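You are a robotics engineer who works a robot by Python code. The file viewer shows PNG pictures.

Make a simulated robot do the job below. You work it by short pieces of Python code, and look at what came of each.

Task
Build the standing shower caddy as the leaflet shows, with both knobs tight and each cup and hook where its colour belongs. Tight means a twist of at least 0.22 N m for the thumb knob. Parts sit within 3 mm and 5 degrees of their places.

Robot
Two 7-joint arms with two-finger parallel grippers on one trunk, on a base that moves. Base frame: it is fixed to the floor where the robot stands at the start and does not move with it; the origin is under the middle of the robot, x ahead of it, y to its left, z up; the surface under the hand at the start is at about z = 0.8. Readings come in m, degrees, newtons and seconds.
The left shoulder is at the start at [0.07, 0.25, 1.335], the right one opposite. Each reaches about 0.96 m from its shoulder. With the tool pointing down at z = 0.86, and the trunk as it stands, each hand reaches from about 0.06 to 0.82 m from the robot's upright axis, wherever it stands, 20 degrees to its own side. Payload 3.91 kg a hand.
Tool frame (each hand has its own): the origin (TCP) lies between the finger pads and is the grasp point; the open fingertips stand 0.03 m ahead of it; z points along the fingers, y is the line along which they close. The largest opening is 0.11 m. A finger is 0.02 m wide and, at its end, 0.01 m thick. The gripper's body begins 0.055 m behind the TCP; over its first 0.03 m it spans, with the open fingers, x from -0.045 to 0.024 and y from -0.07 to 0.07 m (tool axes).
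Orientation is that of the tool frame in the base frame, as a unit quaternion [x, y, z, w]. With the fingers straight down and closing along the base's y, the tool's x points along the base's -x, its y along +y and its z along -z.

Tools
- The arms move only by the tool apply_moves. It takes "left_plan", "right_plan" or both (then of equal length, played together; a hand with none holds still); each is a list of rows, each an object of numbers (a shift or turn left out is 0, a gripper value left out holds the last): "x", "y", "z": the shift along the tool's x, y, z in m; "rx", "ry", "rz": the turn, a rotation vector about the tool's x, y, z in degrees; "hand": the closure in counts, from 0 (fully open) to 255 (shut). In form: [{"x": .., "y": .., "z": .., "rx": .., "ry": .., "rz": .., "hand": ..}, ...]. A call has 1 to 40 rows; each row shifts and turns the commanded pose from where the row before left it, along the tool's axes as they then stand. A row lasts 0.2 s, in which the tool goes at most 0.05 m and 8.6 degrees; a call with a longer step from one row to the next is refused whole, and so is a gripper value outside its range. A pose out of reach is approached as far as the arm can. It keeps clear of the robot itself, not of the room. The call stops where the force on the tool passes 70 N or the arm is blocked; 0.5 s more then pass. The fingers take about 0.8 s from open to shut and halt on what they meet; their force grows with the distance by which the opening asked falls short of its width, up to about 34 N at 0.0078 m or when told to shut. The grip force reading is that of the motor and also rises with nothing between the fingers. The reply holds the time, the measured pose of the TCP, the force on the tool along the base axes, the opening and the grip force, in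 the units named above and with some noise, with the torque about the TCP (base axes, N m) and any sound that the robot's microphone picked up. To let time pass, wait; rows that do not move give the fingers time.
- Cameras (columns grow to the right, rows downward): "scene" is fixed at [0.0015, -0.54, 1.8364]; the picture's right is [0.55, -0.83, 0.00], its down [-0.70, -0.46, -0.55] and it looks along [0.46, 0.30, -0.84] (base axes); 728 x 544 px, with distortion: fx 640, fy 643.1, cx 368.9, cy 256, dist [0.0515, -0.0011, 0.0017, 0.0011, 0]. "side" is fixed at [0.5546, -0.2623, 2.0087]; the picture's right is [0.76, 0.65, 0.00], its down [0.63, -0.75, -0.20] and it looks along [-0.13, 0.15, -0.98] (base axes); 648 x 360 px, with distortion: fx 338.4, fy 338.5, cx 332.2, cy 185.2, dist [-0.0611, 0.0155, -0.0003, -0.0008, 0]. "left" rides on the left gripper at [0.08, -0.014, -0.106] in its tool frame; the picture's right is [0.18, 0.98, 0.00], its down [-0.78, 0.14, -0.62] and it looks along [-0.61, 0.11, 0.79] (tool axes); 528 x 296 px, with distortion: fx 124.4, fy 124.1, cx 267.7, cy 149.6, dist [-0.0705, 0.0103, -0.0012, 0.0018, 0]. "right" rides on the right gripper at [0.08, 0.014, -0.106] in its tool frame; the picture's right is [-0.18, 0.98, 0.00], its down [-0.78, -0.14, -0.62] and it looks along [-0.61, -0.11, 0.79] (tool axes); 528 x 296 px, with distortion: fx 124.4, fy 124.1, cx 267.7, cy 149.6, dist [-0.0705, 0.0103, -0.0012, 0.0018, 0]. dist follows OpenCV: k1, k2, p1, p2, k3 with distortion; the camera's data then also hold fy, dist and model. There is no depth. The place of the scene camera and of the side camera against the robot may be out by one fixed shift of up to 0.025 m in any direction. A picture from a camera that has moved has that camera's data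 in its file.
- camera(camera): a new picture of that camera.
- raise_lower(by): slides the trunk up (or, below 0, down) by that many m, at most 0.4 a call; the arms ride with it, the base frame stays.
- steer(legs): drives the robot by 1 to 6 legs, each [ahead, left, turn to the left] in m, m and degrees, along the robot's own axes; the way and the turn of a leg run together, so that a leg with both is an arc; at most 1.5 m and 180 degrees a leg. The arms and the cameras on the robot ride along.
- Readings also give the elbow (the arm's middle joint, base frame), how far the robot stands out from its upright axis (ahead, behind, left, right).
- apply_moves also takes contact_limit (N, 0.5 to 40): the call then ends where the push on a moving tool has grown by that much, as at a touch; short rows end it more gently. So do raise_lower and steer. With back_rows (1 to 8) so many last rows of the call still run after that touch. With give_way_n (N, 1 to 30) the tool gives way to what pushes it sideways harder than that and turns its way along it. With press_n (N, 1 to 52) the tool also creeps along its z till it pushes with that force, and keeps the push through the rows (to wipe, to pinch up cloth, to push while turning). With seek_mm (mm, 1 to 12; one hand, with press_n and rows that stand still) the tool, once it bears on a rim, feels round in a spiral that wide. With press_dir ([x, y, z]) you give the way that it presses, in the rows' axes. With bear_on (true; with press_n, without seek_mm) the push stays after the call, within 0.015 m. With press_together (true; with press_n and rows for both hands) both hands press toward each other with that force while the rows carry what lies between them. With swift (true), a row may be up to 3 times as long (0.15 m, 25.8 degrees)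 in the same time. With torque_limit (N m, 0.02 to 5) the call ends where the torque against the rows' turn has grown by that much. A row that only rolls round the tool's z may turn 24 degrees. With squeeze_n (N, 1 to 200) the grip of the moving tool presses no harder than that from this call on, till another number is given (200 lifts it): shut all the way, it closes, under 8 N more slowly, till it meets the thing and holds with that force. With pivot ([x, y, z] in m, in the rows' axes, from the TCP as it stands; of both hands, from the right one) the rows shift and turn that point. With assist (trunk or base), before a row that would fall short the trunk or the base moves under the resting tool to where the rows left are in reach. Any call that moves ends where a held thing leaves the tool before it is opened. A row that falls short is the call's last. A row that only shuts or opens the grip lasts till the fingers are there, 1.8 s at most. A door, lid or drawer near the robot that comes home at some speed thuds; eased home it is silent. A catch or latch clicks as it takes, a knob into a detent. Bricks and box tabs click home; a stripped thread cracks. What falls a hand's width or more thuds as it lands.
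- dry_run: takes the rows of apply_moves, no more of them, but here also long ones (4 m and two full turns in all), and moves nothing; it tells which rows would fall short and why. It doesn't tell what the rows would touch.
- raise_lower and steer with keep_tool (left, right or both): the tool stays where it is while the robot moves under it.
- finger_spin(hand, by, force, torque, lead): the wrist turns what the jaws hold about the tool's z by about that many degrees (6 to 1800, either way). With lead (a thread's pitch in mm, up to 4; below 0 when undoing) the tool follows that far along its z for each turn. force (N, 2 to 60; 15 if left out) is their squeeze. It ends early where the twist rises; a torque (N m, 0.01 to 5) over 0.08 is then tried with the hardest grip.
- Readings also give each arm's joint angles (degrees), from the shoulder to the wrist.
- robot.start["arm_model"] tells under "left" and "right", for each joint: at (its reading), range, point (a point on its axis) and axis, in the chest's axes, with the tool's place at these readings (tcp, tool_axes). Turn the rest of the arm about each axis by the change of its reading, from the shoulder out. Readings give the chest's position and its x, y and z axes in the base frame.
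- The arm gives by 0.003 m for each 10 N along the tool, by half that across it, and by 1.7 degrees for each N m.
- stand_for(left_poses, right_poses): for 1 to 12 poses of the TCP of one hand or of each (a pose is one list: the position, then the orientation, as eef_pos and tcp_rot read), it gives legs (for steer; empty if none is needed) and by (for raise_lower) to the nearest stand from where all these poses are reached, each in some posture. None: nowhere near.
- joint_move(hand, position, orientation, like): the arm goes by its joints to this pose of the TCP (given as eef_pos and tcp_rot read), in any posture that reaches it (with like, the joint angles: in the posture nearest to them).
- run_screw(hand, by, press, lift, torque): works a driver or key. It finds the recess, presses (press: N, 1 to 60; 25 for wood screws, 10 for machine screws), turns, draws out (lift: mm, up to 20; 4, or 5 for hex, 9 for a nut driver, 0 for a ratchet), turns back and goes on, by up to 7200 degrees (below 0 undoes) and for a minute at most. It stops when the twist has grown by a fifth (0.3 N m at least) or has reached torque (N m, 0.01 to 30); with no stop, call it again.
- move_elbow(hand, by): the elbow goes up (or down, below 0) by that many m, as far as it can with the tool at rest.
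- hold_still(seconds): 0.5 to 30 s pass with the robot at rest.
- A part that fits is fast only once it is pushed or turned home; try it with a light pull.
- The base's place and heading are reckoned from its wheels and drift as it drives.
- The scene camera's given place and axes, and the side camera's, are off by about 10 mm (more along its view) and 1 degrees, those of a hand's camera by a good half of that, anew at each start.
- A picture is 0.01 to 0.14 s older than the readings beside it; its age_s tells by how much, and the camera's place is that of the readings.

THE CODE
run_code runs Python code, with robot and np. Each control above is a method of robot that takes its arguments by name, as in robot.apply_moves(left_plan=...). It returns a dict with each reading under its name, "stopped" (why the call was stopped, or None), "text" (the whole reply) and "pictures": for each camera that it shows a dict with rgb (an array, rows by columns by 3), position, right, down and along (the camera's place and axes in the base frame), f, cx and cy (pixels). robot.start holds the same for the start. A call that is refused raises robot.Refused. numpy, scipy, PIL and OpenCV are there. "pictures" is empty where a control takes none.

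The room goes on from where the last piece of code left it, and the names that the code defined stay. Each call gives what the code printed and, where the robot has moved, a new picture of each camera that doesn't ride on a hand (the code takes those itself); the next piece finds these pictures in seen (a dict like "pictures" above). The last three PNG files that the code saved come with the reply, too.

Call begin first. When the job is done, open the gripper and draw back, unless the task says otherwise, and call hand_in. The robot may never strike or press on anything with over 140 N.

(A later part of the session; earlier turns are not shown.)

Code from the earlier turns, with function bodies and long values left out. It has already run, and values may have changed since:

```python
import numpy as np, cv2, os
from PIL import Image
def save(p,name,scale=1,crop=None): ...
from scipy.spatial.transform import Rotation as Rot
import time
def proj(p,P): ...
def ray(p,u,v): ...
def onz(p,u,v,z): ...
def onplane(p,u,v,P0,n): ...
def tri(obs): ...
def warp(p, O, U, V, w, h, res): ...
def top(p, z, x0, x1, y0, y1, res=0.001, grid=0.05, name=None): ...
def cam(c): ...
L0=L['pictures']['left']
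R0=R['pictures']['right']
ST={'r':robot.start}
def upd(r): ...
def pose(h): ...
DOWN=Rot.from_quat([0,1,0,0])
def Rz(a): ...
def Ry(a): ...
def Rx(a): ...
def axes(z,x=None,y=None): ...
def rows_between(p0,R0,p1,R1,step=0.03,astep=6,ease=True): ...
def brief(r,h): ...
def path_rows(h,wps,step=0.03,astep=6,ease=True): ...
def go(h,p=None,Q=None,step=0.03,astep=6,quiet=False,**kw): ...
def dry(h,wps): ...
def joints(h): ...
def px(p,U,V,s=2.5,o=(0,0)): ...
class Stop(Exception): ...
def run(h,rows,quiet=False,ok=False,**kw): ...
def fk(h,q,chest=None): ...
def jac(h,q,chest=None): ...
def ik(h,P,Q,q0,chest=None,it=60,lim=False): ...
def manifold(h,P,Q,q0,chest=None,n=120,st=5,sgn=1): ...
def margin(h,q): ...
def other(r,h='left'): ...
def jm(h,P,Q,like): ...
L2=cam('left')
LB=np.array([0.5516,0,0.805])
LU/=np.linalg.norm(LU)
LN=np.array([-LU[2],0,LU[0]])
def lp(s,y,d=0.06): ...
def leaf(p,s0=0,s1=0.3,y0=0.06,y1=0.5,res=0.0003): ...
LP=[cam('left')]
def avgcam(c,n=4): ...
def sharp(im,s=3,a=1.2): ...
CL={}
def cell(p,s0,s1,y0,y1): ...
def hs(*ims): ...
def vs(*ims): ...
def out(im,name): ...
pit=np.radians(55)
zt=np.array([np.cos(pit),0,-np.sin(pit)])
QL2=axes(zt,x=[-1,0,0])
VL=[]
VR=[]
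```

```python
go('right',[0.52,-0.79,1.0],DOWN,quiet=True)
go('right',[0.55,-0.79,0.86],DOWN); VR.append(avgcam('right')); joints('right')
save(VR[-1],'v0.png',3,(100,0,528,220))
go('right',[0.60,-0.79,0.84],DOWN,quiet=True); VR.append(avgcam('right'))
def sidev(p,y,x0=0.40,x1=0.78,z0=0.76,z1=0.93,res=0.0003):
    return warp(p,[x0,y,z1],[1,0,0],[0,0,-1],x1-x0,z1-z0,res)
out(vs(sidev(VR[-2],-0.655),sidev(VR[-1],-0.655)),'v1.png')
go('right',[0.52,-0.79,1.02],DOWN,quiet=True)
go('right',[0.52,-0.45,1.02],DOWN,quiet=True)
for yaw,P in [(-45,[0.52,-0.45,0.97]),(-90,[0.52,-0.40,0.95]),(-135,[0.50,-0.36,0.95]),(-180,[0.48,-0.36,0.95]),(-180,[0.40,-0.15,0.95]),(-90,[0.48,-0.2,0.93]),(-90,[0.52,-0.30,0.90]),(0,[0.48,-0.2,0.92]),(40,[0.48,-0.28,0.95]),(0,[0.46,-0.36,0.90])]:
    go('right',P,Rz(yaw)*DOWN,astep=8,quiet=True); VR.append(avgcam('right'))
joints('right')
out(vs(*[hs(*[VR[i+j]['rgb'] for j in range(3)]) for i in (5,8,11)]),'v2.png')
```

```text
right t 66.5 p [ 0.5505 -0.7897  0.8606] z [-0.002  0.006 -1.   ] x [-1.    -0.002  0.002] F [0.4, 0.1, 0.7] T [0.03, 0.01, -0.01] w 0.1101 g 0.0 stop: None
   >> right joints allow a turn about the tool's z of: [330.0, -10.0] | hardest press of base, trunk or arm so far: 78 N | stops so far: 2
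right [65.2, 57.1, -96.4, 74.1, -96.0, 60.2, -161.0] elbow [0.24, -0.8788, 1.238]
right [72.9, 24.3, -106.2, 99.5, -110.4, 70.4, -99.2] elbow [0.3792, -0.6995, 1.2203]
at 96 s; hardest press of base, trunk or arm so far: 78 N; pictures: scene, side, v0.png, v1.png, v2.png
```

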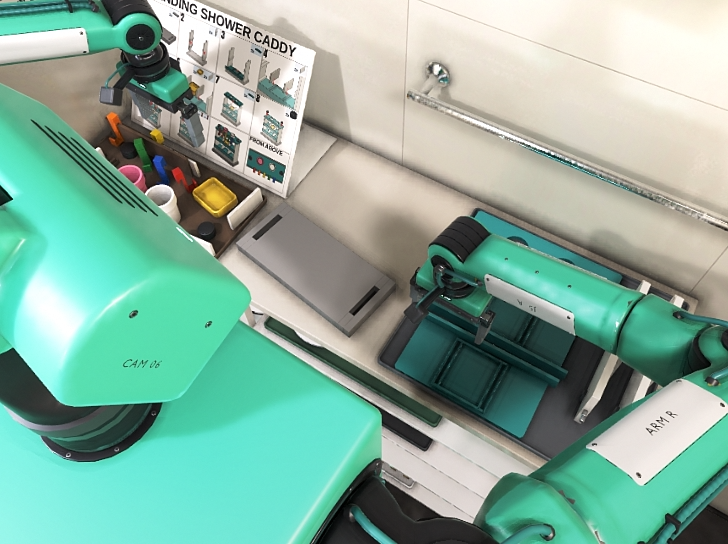

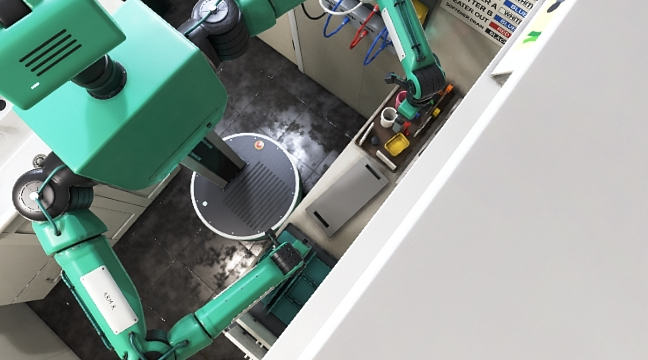

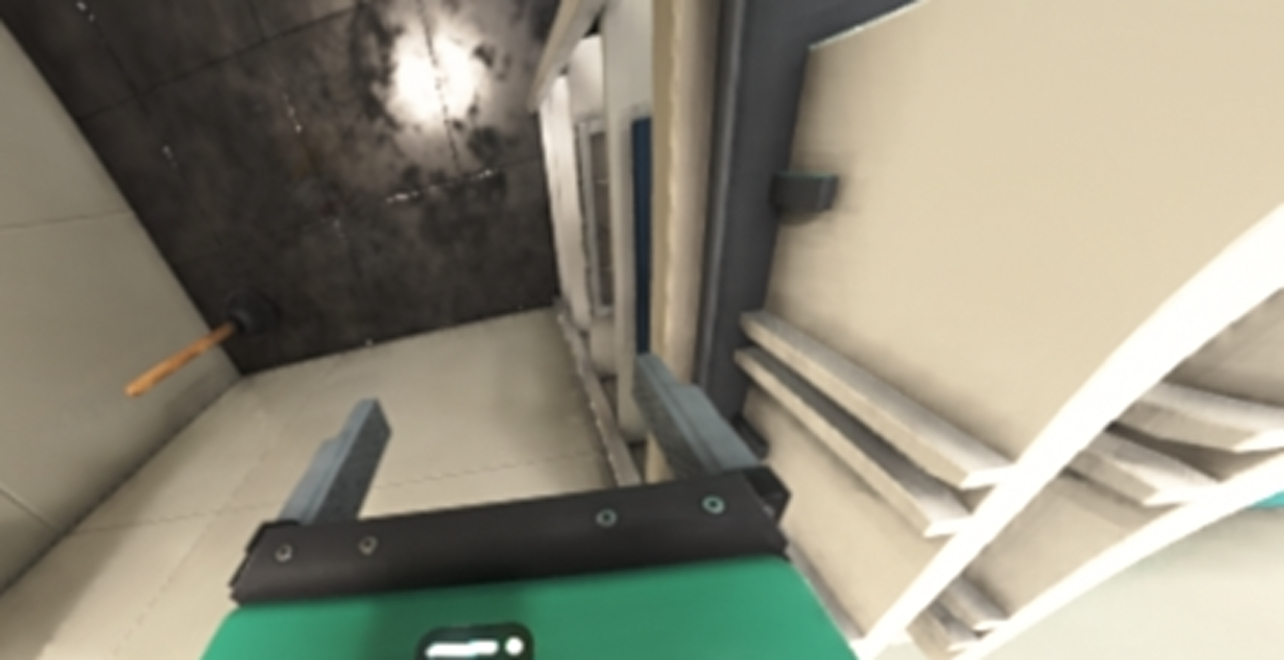

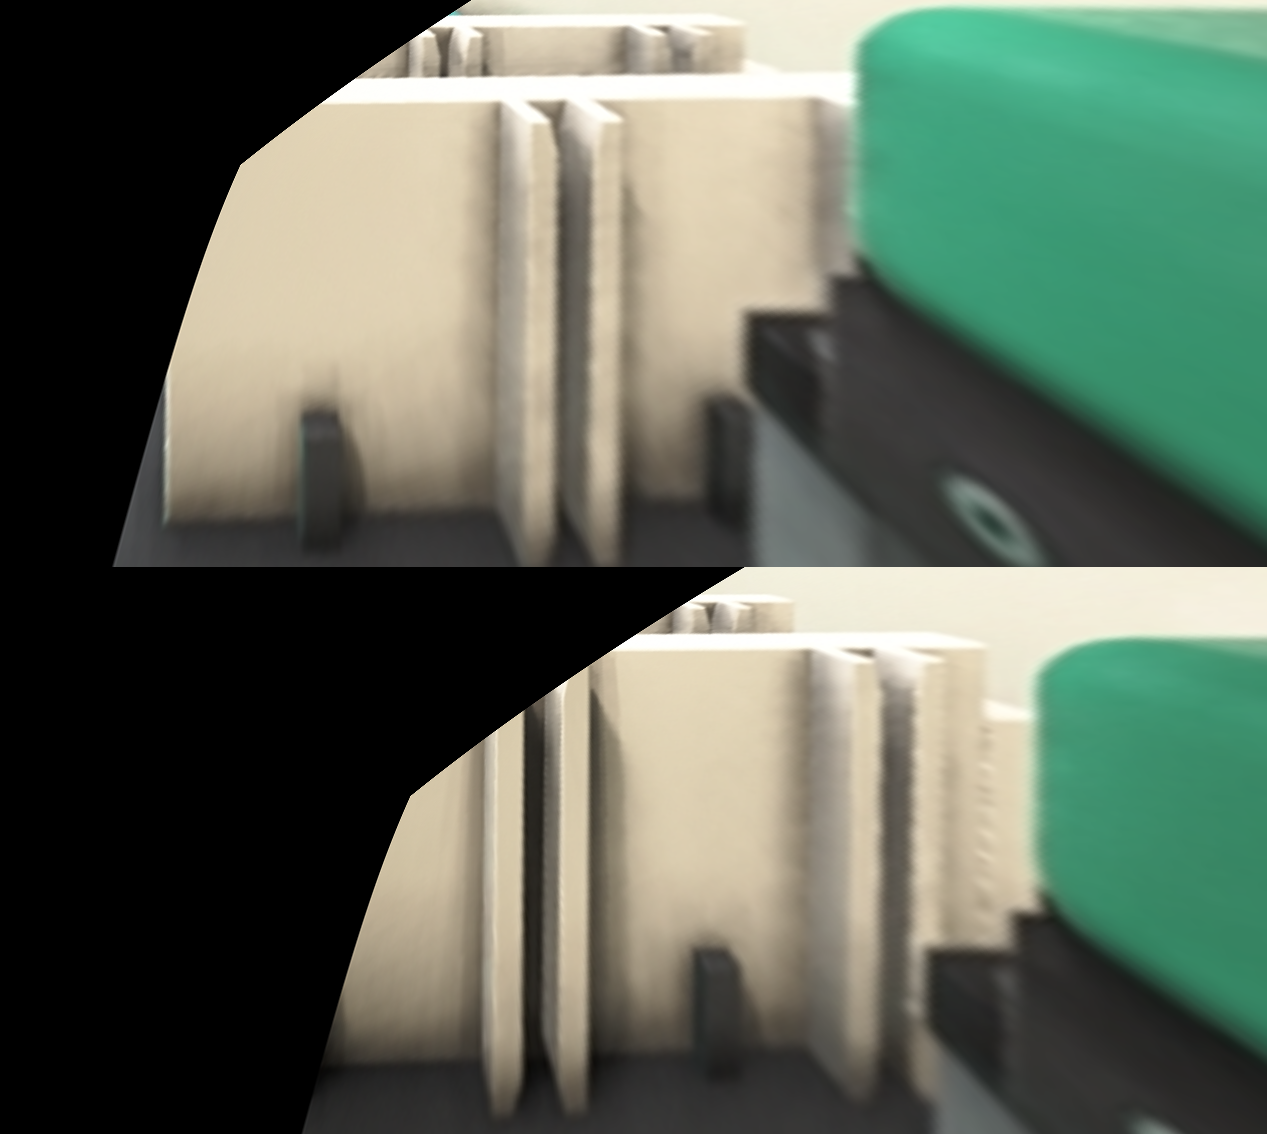

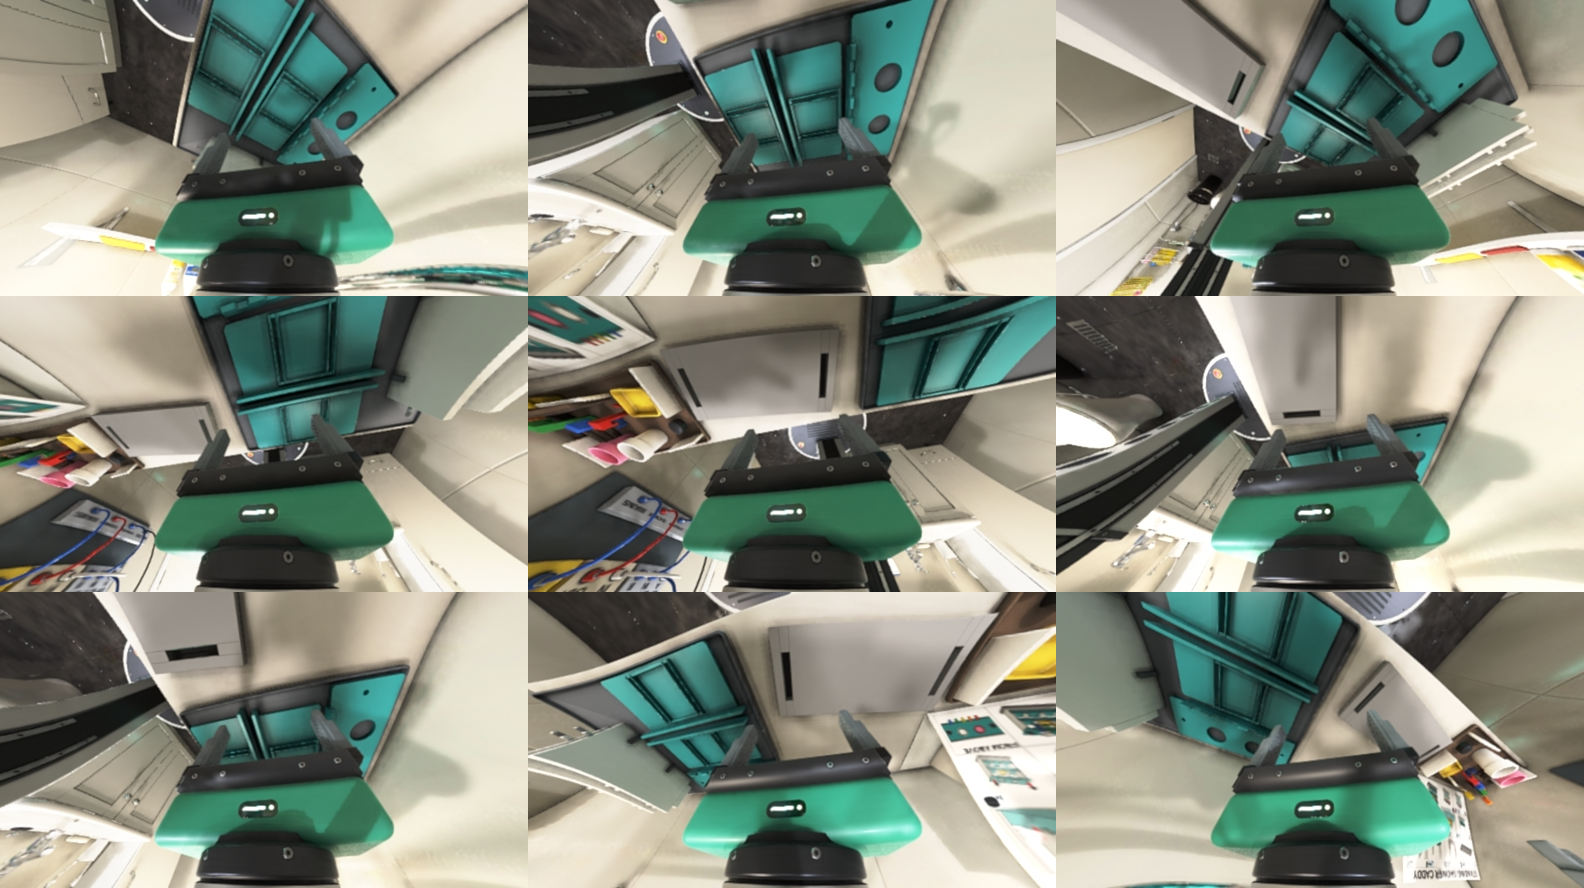

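```python
from scipy.optimize import least_squares
CAL={'left':np.zeros(6),'right':np.zeros(6)}
def corr(p,c):
    M=np.stack([p['right'],p['down'],p['along']],1); U,_,Vt=np.linalg.svd(M); M=U@Vt
    q=dict(p); q['position']=p['position']+M@c[:3]; M2=M@Rot.from_rotvec(c[3:6]).as_matrix()
    q['right'],q['down'],q['along']=M2.T
    return q
def gmask(h):
    m=np.full((296,528),255,np.uint8)
    if h=='right': poly=[(140,296),(150,230),(170,190),(180,168),(200,140),(222,128),(234,135),(228,168),(315,160),(306,115),(322,112),(345,130),(368,155),(370,185),(400,235),(400,296)]
    else: poly=[(130,296),(132,250),(160,195),(160,170),(190,135),(218,118),(230,125),(220,168),(315,180),(304,140),(320,134),(345,160),(362,190),(370,215),(396,265),(396,296)]
    cv2.fillPoly(m,[np.array(poly)],0); m[:3]=0;m[:,:3]=0;m[:,-3:]=0
    return m
GM={h:gmask(h) for h in ['left','right']}
def patch(p,X,U,V,half,res,h):
    n=int(round(half/res)); ii,jj=np.meshgrid(np.arange(-n,n+1),np.arange(-n,n+1))
    P=X+ii[...,None]*res*U+jj[...,None]*res*V
    uv=np.nan_to_num(proj(p,P),nan=-10).astype(np.float32)
    ok=cv2.remap(GM[h],uv[...,0],uv[...,1],cv2.INTER_NEAREST)
    im=cv2.remap(p['rgb'],uv[...,0],uv[...,1],cv2.INTER_CUBIC).astype(np.float32)
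    J=np.stack([uv[n,n+1]-uv[n,n-1],uv[n+1,n]-uv[n-1,n]],1)/(2*res)
    return im,ok,np.linalg.svd(J)[1].min()
def track(views,X,U,V,h,half=0.014,srch=0.008,res=0.0005,minpx=330,thr=0.85):
    c=[]
    for i,p in enumerate(views):
        d=X-p['position']
        if d@p['along']/np.linalg.norm(d)<0.4: continue
        im,ok,s=patch(p,X,U,V,half+srch,res,h); k=int(round(srch/res))
        if ok[k:-k,k:-k].min()>0 and s>minpx: c.append((s,i,im))
    if len(c)<3: return []
    c.sort(key=lambda t:-t[0]); k=int(round(srch/res)); obs=[]
    for s,i,im in c:
        T=c[0][2]; sg=np.sqrt(max((0.9/s)**2-(0.9/c[0][0])**2,1e-9))/res
        T=cv2.GaussianBlur(T,(0,0),max(sg,0.3))[k:-k,k:-k]
        m=cv2.matchTemplate(im,T,cv2.TM_CCOEFF_NORMED); _,mx,_,(a,b)=cv2.minMaxLoc(m)
        if mx<thr or a in(0,2*k) or b in(0,2*k): continue
        da=0.5*(m[b,a-1]-m[b,a+1])/(m[b,a-1]-2*m[b,a]+m[b,a+1]); db=0.5*(m[b-1,a]-m[b+1,a])/(m[b-1,a]-2*m[b,a]+m[b+1,a])
        Y=X+(a+da-k)*res*U+(b+db-k)*res*V; obs.append((i,proj(views[i],Y)))
    return obs if len(obs)>=3 else []
def ba(raw,tracks,X0,c0,pv=True):
    n=len(X0); nv=len(raw)
    pi=np.array([j for j,t in enumerate(tracks) for _ in t]); vi=np.array([i for t in tracks for i,_ in t]); uv=np.array([o for t in tracks for _,o in t])
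    def f(x):
        c=x[:6]; X=x[6:6+3*n].reshape(n,3); e=x[6+3*n:].reshape(nv,6); r=np.zeros((len(uv),2))
        for i in range(nv):
            m=vi==i
            if m.any(): r[m]=proj(corr(raw[i],c+e[i]),X[pi[m]])-uv[m]
        r=np.nan_to_num(r/0.25,nan=10); r=r/np.sqrt(np.sqrt(1+(r/1.5)**2))
        return np.r_[r.ravel(),c[:3]/0.006,c[3:]/0.012,(e/([0.0003]*3+[0.001]*3)).ravel()]
    x0=np.r_[c0,np.ravel(X0),np.zeros(6*nv)]
    s=least_squares(f,x0,x_scale=1e-3,max_nfev=25)
    r=s.fun[:2*len(uv)]*0.25; sd=np.sqrt(np.diag(np.linalg.pinv(s.jac.T@s.jac)))[:6]
    print('obs',len(uv),'rms px',r.std().round(3),'cal mm',s.x[:3]*1000,'deg',np.degrees(s.x[3:6]),'sd',sd[:3]*1000,np.degrees(sd[3:]))
    return s.x[:6],s.x[6:6+3*n].reshape(n,3)
top(VR[0],0.79,0.32,0.78,-0.62,0.1,0.0006,name='a.png'); top(VR[9],0.81,0.34,0.58,-0.30,0.1,0.0004,name='b.png')
print(tri([px(VR[0],801,451,3,(40,0)),px(VR[2],1043,388,3,(40,0))]),tri([px(VR[0],592,483,3,(40,0)),px(VR[2],779,432,3,(40,0))]))
print(tri([px(VR[0],816,258,3,(40,0)),px(VR[1],938,47,3,(40,0)),px(VR[2],1213,97,3,(40,0))]))
```

```text
(array([ 0.6754, -0.3046,  0.812 ]), [[0.1, 0.3], [-0.1, -0.4]]) (array([ 0.6866, -0.5527,  0.8058]), [[0.1, 0.4], [-0.1, -0.5]])
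(array([ 0.4737, -0.2979,  0.8277]), [[0.5, 0.6], [-0.7, -0.7], [-0.1, -0.4]])
at 96 s; hardest press of base, trunk or arm so far: 78 N; pictures: a.png, b.png
```

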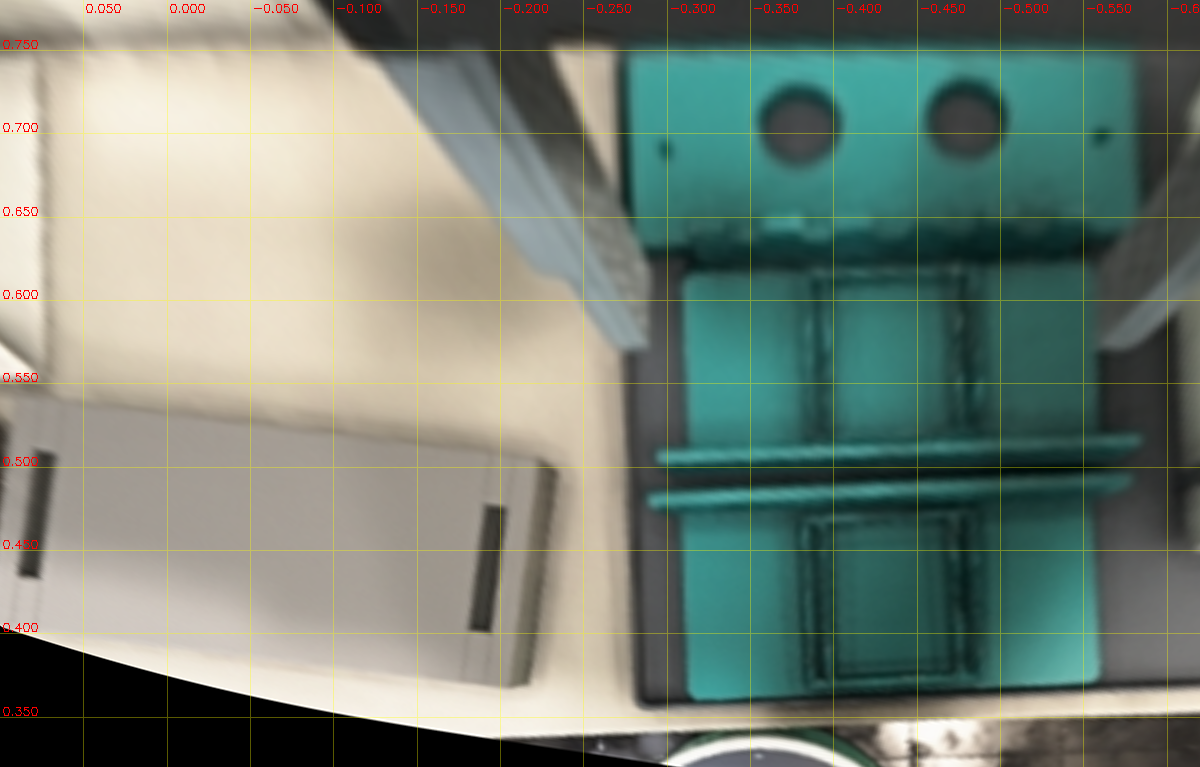

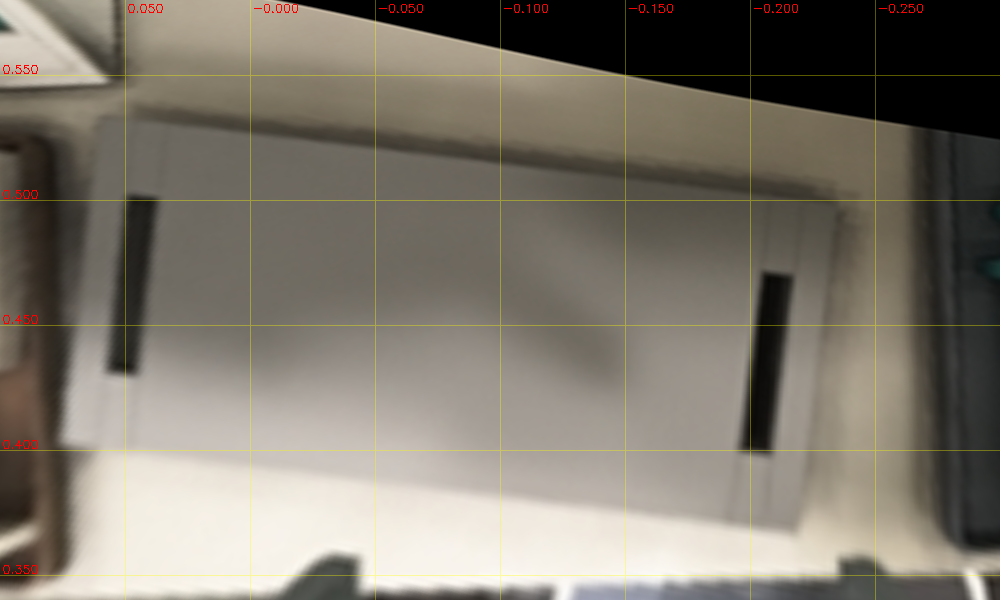

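```python
EX,EY,EZ=np.eye(3)
seeds=[[0.470,-0.211,0.81],[0.400,-0.203,0.81],[0.501,0.043,0.81],[0.431,0.051,0.81],[0.6754,-0.3046,0.81],[0.685,-0.5527,0.81],
[0.69,-0.38,0.81],[0.693,-0.472,0.81],[0.4737,-0.298,0.828],[0.497,-0.30,0.828],[0.484,-0.562,0.828],[0.507,-0.567,0.828],
[0.362,-0.315,0.795],[0.372,-0.555,0.795],[0.612,-0.311,0.795],[0.62,-0.553,0.795],[0.373,-0.39,0.80],[0.376,-0.478,0.80],[0.605,-0.39,0.80],[0.609,-0.478,0.8],[0.625,-0.285,0.81],[0.73,-0.285,0.81],[0.368,-0.218,0.81],[0.355,-0.285,0.795]]
X=np.array(seeds); c=np.zeros(6)
for it in range(3):
    vw=[corr(p,c) for p in VR]
    T=[track(vw,x,EX,EY,'right',half=(0.03 if j in(6,7) else 0.011),srch=(0.012 if it==0 else 0.005),thr=0.85) for j,x in enumerate(X)]
    k=[j for j,t in enumerate(T) if t]; print([len(t) for t in T])
    c,Xk=ba(VR,[T[j] for j in k],X[k],c); X[k]=Xk
for j in k: print(j,len(T[j]),X[j])
CAL['right']=c
```

```text
[8, 8, 0, 3, 3, 0, 0, 0, 3, 3, 0, 0, 6, 4, 4, 0, 0, 3, 3, 0, 3, 0, 4, 4]
obs 59 rms px 0.212 cal mm [ 0.0018 -1.9407 -2.0948] deg [-0.4861  0.0242 -0.0768] sd [0.4704 3.6595 4.7038] [0.1725 0.0937 0.0904]
[8, 8, 0, 3, 3, 0, 0, 0, 3, 0, 0, 0, 5, 4, 4, 0, 0, 3, 3, 0, 3, 0, 5, 4]
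obs 56 rms px 0.223 cal mm [ 0.3174 -2.098  -2.0484] deg [-0.5094 -0.0911 -0.0004] sd [0.4791 3.6634 4.7073] [0.1737 0.0978 0.0918]
[9, 8, 0, 3, 3, 0, 0, 0, 3, 0, 0, 0, 5, 4, 4, 0, 0, 3, 3, 0, 3, 0, 6, 4]
obs 58 rms px 0.236 cal mm [ 0.2033 -2.1331 -1.7914] deg [-0.4725 -0.0637  0.0105] sd [0.4943 3.6621 4.7068] [0.174  0.1006 0.093 ]
0 9 [ 0.4749 -0.2117  0.816 ]
1 8 [ 0.3986 -0.203   0.8162]
3 3 [0.4294 0.0424 0.8176]
4 3 [ 0.6766 -0.3025  0.8062]
8 3 [ 0.4652 -0.2946  0.8077]
12 5 [ 0.3609 -0.3173  0.8045]
13 4 [ 0.3705 -0.5434  0.8046]
14 4 [ 0.6101 -0.3136  0.8036]
17 3 [ 0.3749 -0.4706  0.8116]
18 3 [ 0.6053 -0.3886  0.8118]
20 3 [ 0.6285 -0.2835  0.8045]
22 6 [ 0.3682 -0.2129  0.8006]
23 4 [ 0.3531 -0.2884  0.7944]
at 96 s; hardest press of base, trunk or arm so far: 78 N; pictures: none, as the robot has not moved
```

```python
rawL=[L2]+LP+list(CL.values())+VL
ref=leaf(LP[0],0,0.3,0.06,0.52,0.0005); ref2=leaf(VL[1],0,0.3,0.06,0.52,0.0005)
sd=[]
for s in np.arange(0.02,0.29,0.035):
    for y in np.arange(0.09,0.50,0.04): sd.append(LB+LU*s+[0,y,0])
X=np.array(sd); c=np.zeros(6)
def texture(vw,x):
    b=0
    for p in vw:
        im,ok,s=patch(p,x,-EY,-LU,0.014,0.001,'left')
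        if ok.min()>0 and s>450:
            g=im.mean(2); gx=cv2.Sobel(g,cv2.CV_32F,1,0)/8; gy=cv2.Sobel(g,cv2.CV_32F,0,1)/8
            b=max(b,np.linalg.eigvalsh([[np.mean(gx*gx),np.mean(gx*gy)],[np.mean(gx*gy),np.mean(gy*gy)]])[0])
    return b
tx=np.array([texture(rawL,x) for x in X]); X=X[np.argsort(-tx)[:45]]
for it in range(2):
    vw=[corr(p,c) for p in rawL]
    T=[track(vw,x,-EY,-LU,'left',half=0.016,srch=(0.012 if it==0 else 0.005),res=0.0007,minpx=300,thr=0.85) for x in X]
    k=[j for j,t in enumerate(T) if len(t)>=4]; print([len(t) for t in T])
    c,Xk=ba(rawL,[T[j] for j in k],X[k],c); X[k]=Xk
CAL['left']=c; XLEAF=X[k]; TLEAF=[T[j] for j in k]
m=XLEAF.mean(0); u,s,vt=np.linalg.svd(XLEAF-m); print(m,vt[2],np.std((XLEAF-m)@vt[2]),(m-LB)@LN)
```

```text
[5, 3, 4, 0, 6, 7, 6, 7, 6, 7, 6, 7, 3, 0, 5, 5, 4, 0, 0, 8, 3, 6, 7, 5, 5, 8, 5, 5, 7, 5, 6, 3, 8, 5, 3, 7, 0, 3, 3, 0, 3, 4, 6, 4, 3]
obs 176 rms px 0.188 cal mm [ 2.2467 -4.2971 -4.5212] deg [-0.2319 -0.5187 -0.3428] sd [0.7895 0.4432 0.3665] [0.0929 0.0573 0.0576]
[5, 0, 6, 0, 7, 9, 6, 6, 6, 6, 6, 7, 0, 0, 5, 5, 7, 0, 0, 8, 0, 6, 7, 5, 5, 8, 5, 6, 7, 5, 6, 3, 7, 6, 0, 8, 0, 0, 0, 0, 0, 5, 8, 4, 0]
obs 187 rms px 0.158 cal mm [ 2.4915 -4.3322 -4.5339] deg [-0.2663 -0.5385 -0.345 ] sd [0.7615 0.4359 0.3596] [0.0917 0.0548 0.0555]
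[0.6038 0.2345 0.9044] [ 0.8682  0.0255 -0.4956] 0.0020620992876471834 0.008131675227977109
at 96 s; hardest press of base, trunk or arm so far: 78 N; pictures: none, as the robot has not moved
```

```python
RS=np.array([0.437,-0.207,0.816])
def look(h,target,d,Q,aimoff=0.045):
    # put TCP so that the target lies d ahead of TCP on tool z, offset toward the camera
    return np.array(target)-Q.apply([aimoff,0,d])
for Q,d in [(Ry(-35)*DOWN,0.12),(Rx(35)*DOWN,0.13),(Ry(25)*DOWN,0.13),(Rx(-25)*DOWN,0.13),(Rx(30)*Rz(-90)*DOWN,0.13),(Ry(-30)*Rz(-90)*DOWN,0.14)]:
    P=look('right',RS,d,Q); P[2]=max(P[2],0.92); go('right',P,Q,astep=8,quiet=True); VR.append(avgcam('right'))
go('right',[0.5,-0.50,1.03],DOWN,astep=8); joints('right')
VB=[]
for P,Q in [([0.46,0.03,0.98],DOWN),([0.46,-0.08,0.92],DOWN),([0.46,-0.20,0.90],DOWN),([0.42,-0.17,0.93],Ry(-30)*DOWN),([0.46,-0.12,0.93],Rx(-30)*DOWN),([0.46,-0.08,0.93],Rz(-60)*DOWN),([0.46,-0.02,0.92],Rz(70)*DOWN),([0.46,-0.02,0.90],DOWN)]:
    go('left',P,Q,astep=8,quiet=True); VB.append(avgcam('left'))
joints('left')
out(vs(*[hs(*[(VR[-6:]+VB)[i+j]['rgb'] for j in range(3)]) for i in (0,3,6,9)]),'v2.png')
```

```text
right t 112.4 p [ 0.5014 -0.4992  1.0316] z [ 0.    -0.004 -1.   ] x [-1.  0. -0.] F [-0.3, 0.8, 0.8] T [0.02, 0.01, -0.02] w 0.1101 g 0.2 stop: None
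   >> right joints allow a turn about the tool's z of: [290.0, -50.0] | hardest press of base, trunk or arm so far: 78 N | stops so far: 2
right [103.5, 37.9, -126.0, 108.1, -88.2, 60.8, -113.7] elbow [0.3482, -0.7855, 1.4034]
left [81.5, 50.8, -118.2, 106.2, 72.7, -58.6, 62.0] elbow [0.2905, 0.2463, 1.2899]
at 133 s; hardest press of base, trunk or arm so far: 78 N; pictures: scene, side, v2.png
```

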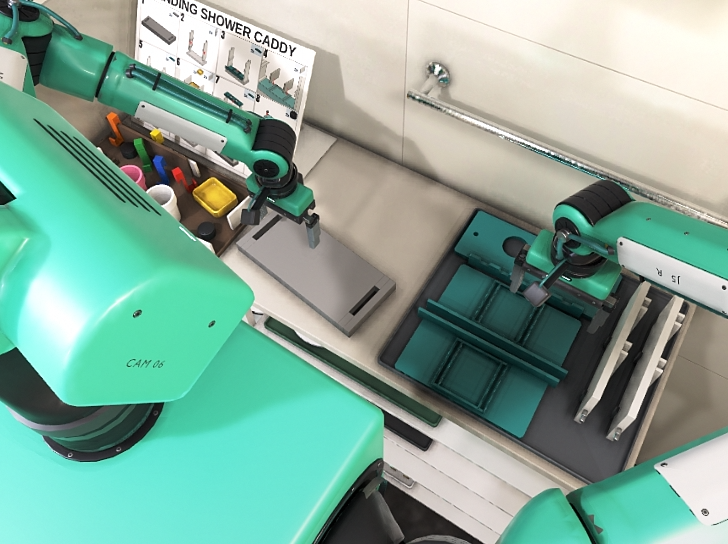

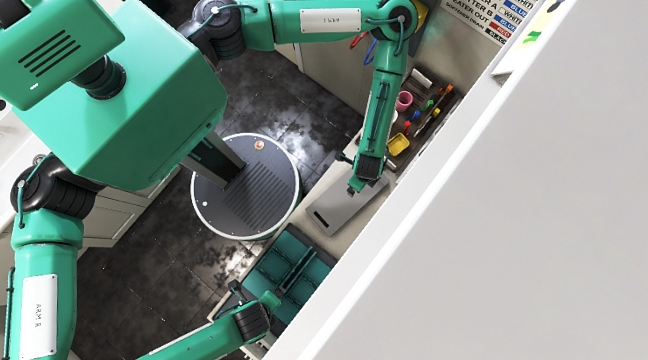

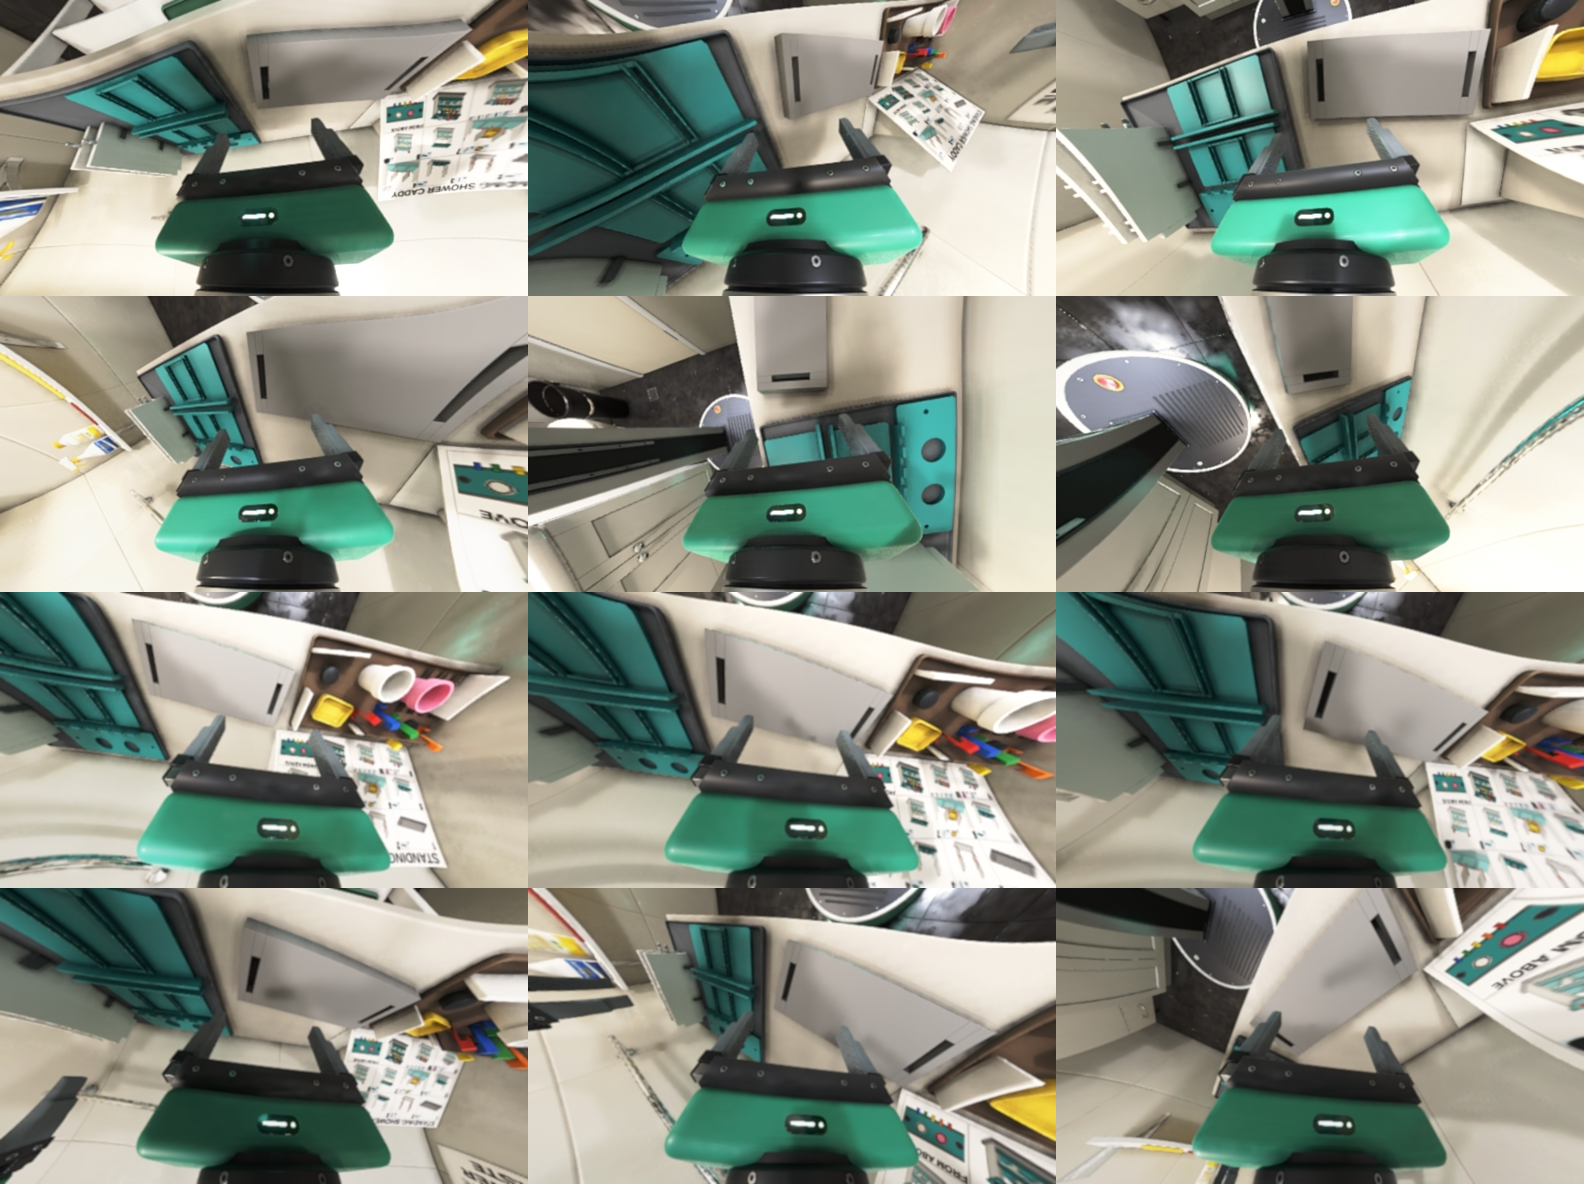

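```python
raw=rawL+VB+VR; hand=['left']*(len(rawL)+len(VB))+['right']*len(VR)
def track2(views,hands,X,U,V,half,srch,res,minpx,thr):
    c=[]; k=int(round(srch/res))
    for i,p in enumerate(views):
        d=X-p['position']
        if d@p['along']/np.linalg.norm(d)<0.4: continue
        im,ok,s=patch(p,X,U,V,round(half/res)*res+k*res,res,hands[i])
        if ok[k:-k,k:-k].min()>0 and s>minpx: c.append((s,i,im))
    if len(c)<3: return []
    c.sort(key=lambda t:-t[0]); obs=[]
    for s,i,im in c:
        T=c[0][2]; sg=np.sqrt(max((0.9/s)**2-(0.9/c[0][0])**2,1e-9))/res
        T=cv2.GaussianBlur(T,(0,0),max(sg,0.3))[k:-k,k:-k]
        m=cv2.matchTemplate(im,T,cv2.TM_CCOEFF_NORMED); _,mx,_,(a,b)=cv2.minMaxLoc(m)
        if mx<thr or a in(0,2*k) or b in(0,2*k): continue
        da=0.5*(m[b,a-1]-m[b,a+1])/(m[b,a-1]-2*m[b,a]+m[b,a+1]); db=0.5*(m[b-1,a]-m[b+1,a])/(m[b-1,a]-2*m[b,a]+m[b+1,a])
        Y=X+(a+da-k)*res*U+(b+db-k)*res*V; obs.append((i,proj(views[i],Y)))
    return obs if len(obs)>=3 else []
def ba2(raw,hand,tracks,X0):
    n=len(X0); nv=len(raw)
    pi=np.array([j for j,t in enumerate(tracks) for _ in t]); vi=np.array([i for t in tracks for i,_ in t]); uv=np.array([o for t in tracks for _,o in t])
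    def f(x):
        X=x[12:12+3*n].reshape(n,3); e=x[12+3*n:].reshape(nv,6); r=np.zeros((len(uv),2))
        for i in range(nv):
            m=vi==i; c=x[:6] if hand[i]=='left' else x[6:12]
            if m.any(): r[m]=proj(corr(raw[i],c+e[i]),X[pi[m]])-uv[m]
        r=np.nan_to_num(r/0.2,nan=10); r=r/np.sqrt(np.sqrt(1+(r/1.5)**2))
        return np.r_[r.ravel(),x[:12]/np.array(([0.006]*3+[0.012]*3)*2),(e/([0.0005]*3+[0.0015]*3)).ravel()]
    x0=np.r_[CAL['left'],CAL['right'],np.ravel(X0),np.zeros(6*nv)]
    s=least_squares(f,x0,x_scale=1e-3,max_nfev=10)
    r=s.fun[:2*len(uv)]*0.2; sd=np.sqrt(np.diag(np.linalg.pinv(s.jac.T@s.jac)))[:12]
    print('obs',len(uv),'rms',r.std().round(3))
    for o in (0,6): print(' cal',s.x[o:o+3]*1000,np.degrees(s.x[o+3:o+6]),'sd',sd[o:o+3]*1000,np.degrees(sd[o+3:o+6]))
    CAL['left'],CAL['right']=s.x[:6],s.x[6:12]
    return s.x[12:12+3*n].reshape(n,3),s.x[12+3*n:].reshape(nv,6)
sd=[[0.4749,-0.2117,0.816],[0.3986,-0.203,0.816],[0.503,0.036,0.816],[0.4294,0.0424,0.816],[0.6766,-0.3025,0.8062],[0.685,-0.5527,0.806],[0.3609,-0.3173,0.8045],[0.3705,-0.5434,0.8046],[0.6101,-0.3136,0.8036],[0.6285,-0.2835,0.8045],[0.375,-0.39,0.811],[0.3749,-0.4706,0.8116],[0.6053,-0.3886,0.8118]]
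nH=len(sd); X=np.r_[np.array(sd),XLEAF]
ln=np.array([-0.8682,-0.0255,0.4956]); lu=np.cross(ln,-EY); lu/=np.linalg.norm(lu); ly=np.cross(lu,ln)
for it in range(2):
    vw=[corr(p,CAL[h]) for p,h in zip(raw,hand)]
    T=[track2(vw,hand,x,EX,EY,0.011,0.007,0.0005,330,0.85) if j<nH else track2(vw,hand,x,ly,lu,0.016,0.007,0.0007,330,0.85) for j,x in enumerate(X)]
    k=[j for j,t in enumerate(T) if t]; print([(len(t),sum(hand[i]=='right' for i,_ in t)) for t in T])
    Xk,E=ba2(raw,hand,[T[j] for j in k],X[k]); X[k]=Xk
print(X[:nH]); print(E.std(0)*1000)
```

```text
[(19, 14), (18, 13), (9, 4), (12, 5), (4, 4), (0, 0), (8, 7), (5, 5), (5, 5), (4, 4), (3, 3), (3, 3), (3, 3), (6, 0), (6, 0), (6, 0), (8, 0), (7, 1), (0, 0), (9, 2), (7, 1), (7, 2), (8, 2), (5, 0), (7, 0), (7, 0), (8, 0), (6, 1), (8, 0), (4, 0), (7, 0), (8, 0), (5, 0), (7, 0), (7, 0), (6, 0), (7, 0), (8, 0), (9, 4), (10, 1), (6, 0), (7, 0), (5, 0)]
obs 294 rms 0.142
 cal [ 0.551  -2.8864 -4.3057] [-0.2342 -0.5922 -0.3302] sd [0.332  0.3047 0.2673] [0.0658 0.0487 0.0409]
 cal [ 0.903   2.7062 -7.6171] [-0.4215 -0.2356 -0.0335] sd [0.2894 0.4269 0.3785] [0.0919 0.0532 0.051 ]
[(22, 15), (20, 14), (12, 4), (14, 5), (4, 4), (0, 0), (10, 8), (5, 5), (5, 5), (4, 4), (4, 3), (4, 4), (3, 3), (7, 1), (6, 0), (9, 2), (7, 0), (8, 2), (0, 0), (9, 2), (7, 1), (8, 3), (8, 2), (6, 1), (9, 1), (7, 0), (8, 0), (7, 2), (8, 0), (3, 0), (7, 0), (9, 1), (6, 0), (7, 0), (7, 0), (6, 0), (8, 1), (8, 0), (9, 4), (10, 1), (6, 0), (7, 0), (6, 1)]
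obs 320 rms 0.144
 cal [ 0.6474 -2.9671 -4.2761] [-0.2392 -0.5993 -0.3336] sd [0.3242 0.2941 0.2609] [0.0619 0.0463 0.0394]
 cal [ 1.0241  2.856  -7.7285] [-0.4166 -0.2517 -0.0772] sd [0.2547 0.3835 0.3502] [0.0798 0.0469 0.0458]
[[ 0.476  -0.2128  0.8235]
 [ 0.4004 -0.2058  0.8237]
 [ 0.5033  0.039   0.8236]
 [ 0.4278  0.0387  0.8234]
 [ 0.6758 -0.3014  0.8145]
 [ 0.685  -0.5527  0.806 ]
 [ 0.3598 -0.323   0.8123]
 [ 0.3698 -0.5415  0.8133]
 [ 0.6093 -0.3155  0.8126]
 [ 0.629  -0.2833  0.8131]
 [ 0.3739 -0.3948  0.8203]
 [ 0.3746 -0.4702  0.8203]
 [ 0.6059 -0.3881  0.8201]]
[0.3777 0.2867 0.3328 0.6015 0.7752 0.7118]
at 133 s; hardest press of base, trunk or arm so far: 78 N; pictures: none, as the robot has not moved
```

```python
def pic(h,n=3):
    time.sleep(0.15)
    p=avgcam(h,n); q=corr(p,CAL[h]); q['h']=h
    # tool pose from the nominal mount
    M=np.stack([p['right'],p['down'],p['along']],1); Rt=M@MNT[h][1].T; U,_,Vt=np.linalg.svd(Rt); Rt=U@Vt
    q['tR']=Rot.from_matrix(Rt); q['tp']=p['position']-Rt@MNT[h][0]
    return q
MNT={}
for h,vv in (('left',[L0]),('right',[R0])):
    sg=-1 if h=='left' else 1
    al=np.array([-0.61,-0.11*sg,0.79]); 
    Rt=Rot.from_quat(robot.start[h+'_tcp_rot']).as_matrix(); p=vv[0]
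    print(h,Rt.T@(p['position']-robot.start[h+'_eef_pos']),Rt.T@np.stack([p['right'],p['down'],p['along']],1))
    ps=[];Ms=[]
    for _ in range(12):
        r=robot.hold_still(seconds=0.5) if _==0 else None
        rr=robot.camera(camera=h); p=rr['pictures'][h]
        ps.append(p)
    print(rr.keys())
upd(robot.hold_still(seconds=0.5))
for h in ('left','right'):
    A=[];B=[]
    for _ in range(6):
        upd(robot.hold_still(seconds=0.5)); p=cam(h); tp,tR=pose(h); Rt=tR.as_matrix()
        A.append(Rt.T@(p['position']-tp)); B.append(Rt.T@np.stack([p['right'],p['down'],p['along']],1))
    print(h,np.mean(A,0),np.std(A,0)); print(np.mean(B,0),np.std(B,0).max()); MNT[h]=(np.mean(A,0),np.mean(B,0))
def draw(p,lines,s=4,crop=None,col=(255,0,0),im=None):
    if crop is None: crop=(0,0,p['rgb'].shape[1],p['rgb'].shape[0])
    x0,y0,x1,y1=crop
    if im is None: im=cv2.resize(p['rgb'][y0:y1,x0:x1],None,fx=s,fy=s,interpolation=cv2.INTER_CUBIC)
    for l in lines:
        l=np.array(l,float)
        if l.ndim==1:
            uv=(proj(p,l)-[x0,y0]+.5)*s-.5
            if np.isfinite(uv).all() and np.abs(uv).max()<1e4: cv2.circle(im,tuple(int(round(v)) for v in uv),2,col,-1)
            continue
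        pts=np.concatenate([np.linspace(l[i],l[i+1],12) for i in range(len(l)-1)]); uv=(proj(p,pts)-[x0,y0]+.5)*s-.5
        uv=uv[np.isfinite(uv).all(1)]; uv=uv[np.abs(uv).max(1)<1e4]
        if len(uv)>1: cv2.polylines(im,[np.round(uv*16).astype(np.int32)],False,col,1,cv2.LINE_AA,4)
    return im
ims=[]
for h in ('left','right'):
    p=pic(h); ls=[]
    for sg in (1,-1):
        ls.append([p['tp']+p['tR'].apply(v) for v in [[.01,sg*.055,-.02],[.01,sg*.055,.03],[.01,sg*.065,.03],[-.01,sg*.065,.03],[-.01,sg*.055,.03],[.01,sg*.055,.03]]])
    ims.append(draw(p,ls,7,(180,100,360,180)))
out(vs(*ims),'a.png')
CR=[corr(p,CAL['right']) for p in VR]; CB=[corr(p,CAL['left']) for p in VB]; CV=[corr(p,CAL['left']) for p in VL]
for p in CR: p['h']='right'
for p in CB+CV: p['h']='left'
def ortho(views,z,x0,x1,y0,y1,res=0.0005,grid=0.02,pw=4,name=None):
    acc=0;W=0
    ii,jj=np.meshgrid(np.arange(int(round((y1-y0)/res))),np.arange(int(round((x1-x0)/res))))
    P=np.stack([x1-jj*res,y1-ii*res,np.full(ii.shape,z)],-1)
    for p in views:
        uv=np.nan_to_num(proj(p,P),nan=-10).astype(np.float32); d=P-p['position']; D=np.linalg.norm(d,axis=-1)
        ok=cv2.remap(GM[p['h']],uv[...,0],uv[...,1],cv2.INTER_NEAREST)>0
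        ok&=(d@p['along'])/D>0.4
        w=ok*(np.abs(d[...,2])/D/D)**pw
        acc=acc+cv2.remap(p['rgb'],uv[...,0],uv[...,1],cv2.INTER_CUBIC)*w[...,None]; W=W+w
    im=(acc/(W[...,None]+1e-9)).clip(0,255).astype(np.uint8)
    im=gridon(im,x0,x1,y0,y1,res,grid)
    if name: out(im,name)
    return im
def gridon(im,x0,x1,y0,y1,res,grid):
    if not grid: return im
    im=im.copy(); ov=im.copy()
    xs=np.arange(np.ceil(x0/grid-1e-6)*grid,x1,grid); ys=np.arange(np.ceil(y0/grid-1e-6)*grid,y1,grid)
    for x in xs: j=int(round((x1-x)/res)); cv2.line(ov,(0,j),(im.shape[1],j),(255,255,0),1)
    for y in ys: i=int(round((y1-y)/res)); cv2.line(ov,(i,0),(i,im.shape[0]),(255,255,0),1)
    im=cv2.addWeighted(ov,0.3,im,0.7,0)
    for x in xs: cv2.putText(im,'%d'%round(x*1000),(2,int(round((x1-x)/res))-2),0,0.38,(255,0,0),1)
    for y in ys: cv2.putText(im,'%d'%round(y*1000),(int(round((y1-y)/res))+1,11),0,0.38,(255,0,0),1)
    return im
ortho(CR[9:]+CB,0.8235,0.35,0.56,-0.26,0.09,0.00025,name='b.png')
ortho([CR[i] for i in (0,1,2,5,6,7,8,14)],0.813,0.34,0.76,-0.60,-0.26,0.00035,name='c.png')
```

```text
left [ 0.0798 -0.0159 -0.1042] [[ 0.1801 -0.7764 -0.6041]
 [ 0.9836  0.142   0.1108]
 [-0.0002 -0.6141  0.7893]]
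dict_keys(['stopped', 'text', 'taken', 'pictures'])
right [ 0.0796  0.0134 -0.1052] [[-0.178  -0.7755 -0.6057]
 [ 0.984  -0.1407 -0.1091]
 [-0.0006 -0.6155  0.7882]]
dict_keys(['stopped', 'text', 'taken', 'pictures'])
left [ 0.0787 -0.0149 -0.105 ] [0. 0. 0.]
[[ 0.1773 -0.7767 -0.6045]
 [ 0.9842  0.1411  0.1073]
 [ 0.002  -0.614   0.7894]] 4.713922644451352e-05
right [ 0.0809  0.0138 -0.1067] [0. 0. 0.]
[[-0.176  -0.7761 -0.6056]
 [ 0.9844 -0.1379 -0.1093]
 [ 0.0014 -0.6154  0.7882]] 1.1102230246251565e-16
at 141 s; hardest press of base, trunk or arm so far: 78 N; pictures: scene, side, a.png, b.png, c.png
```

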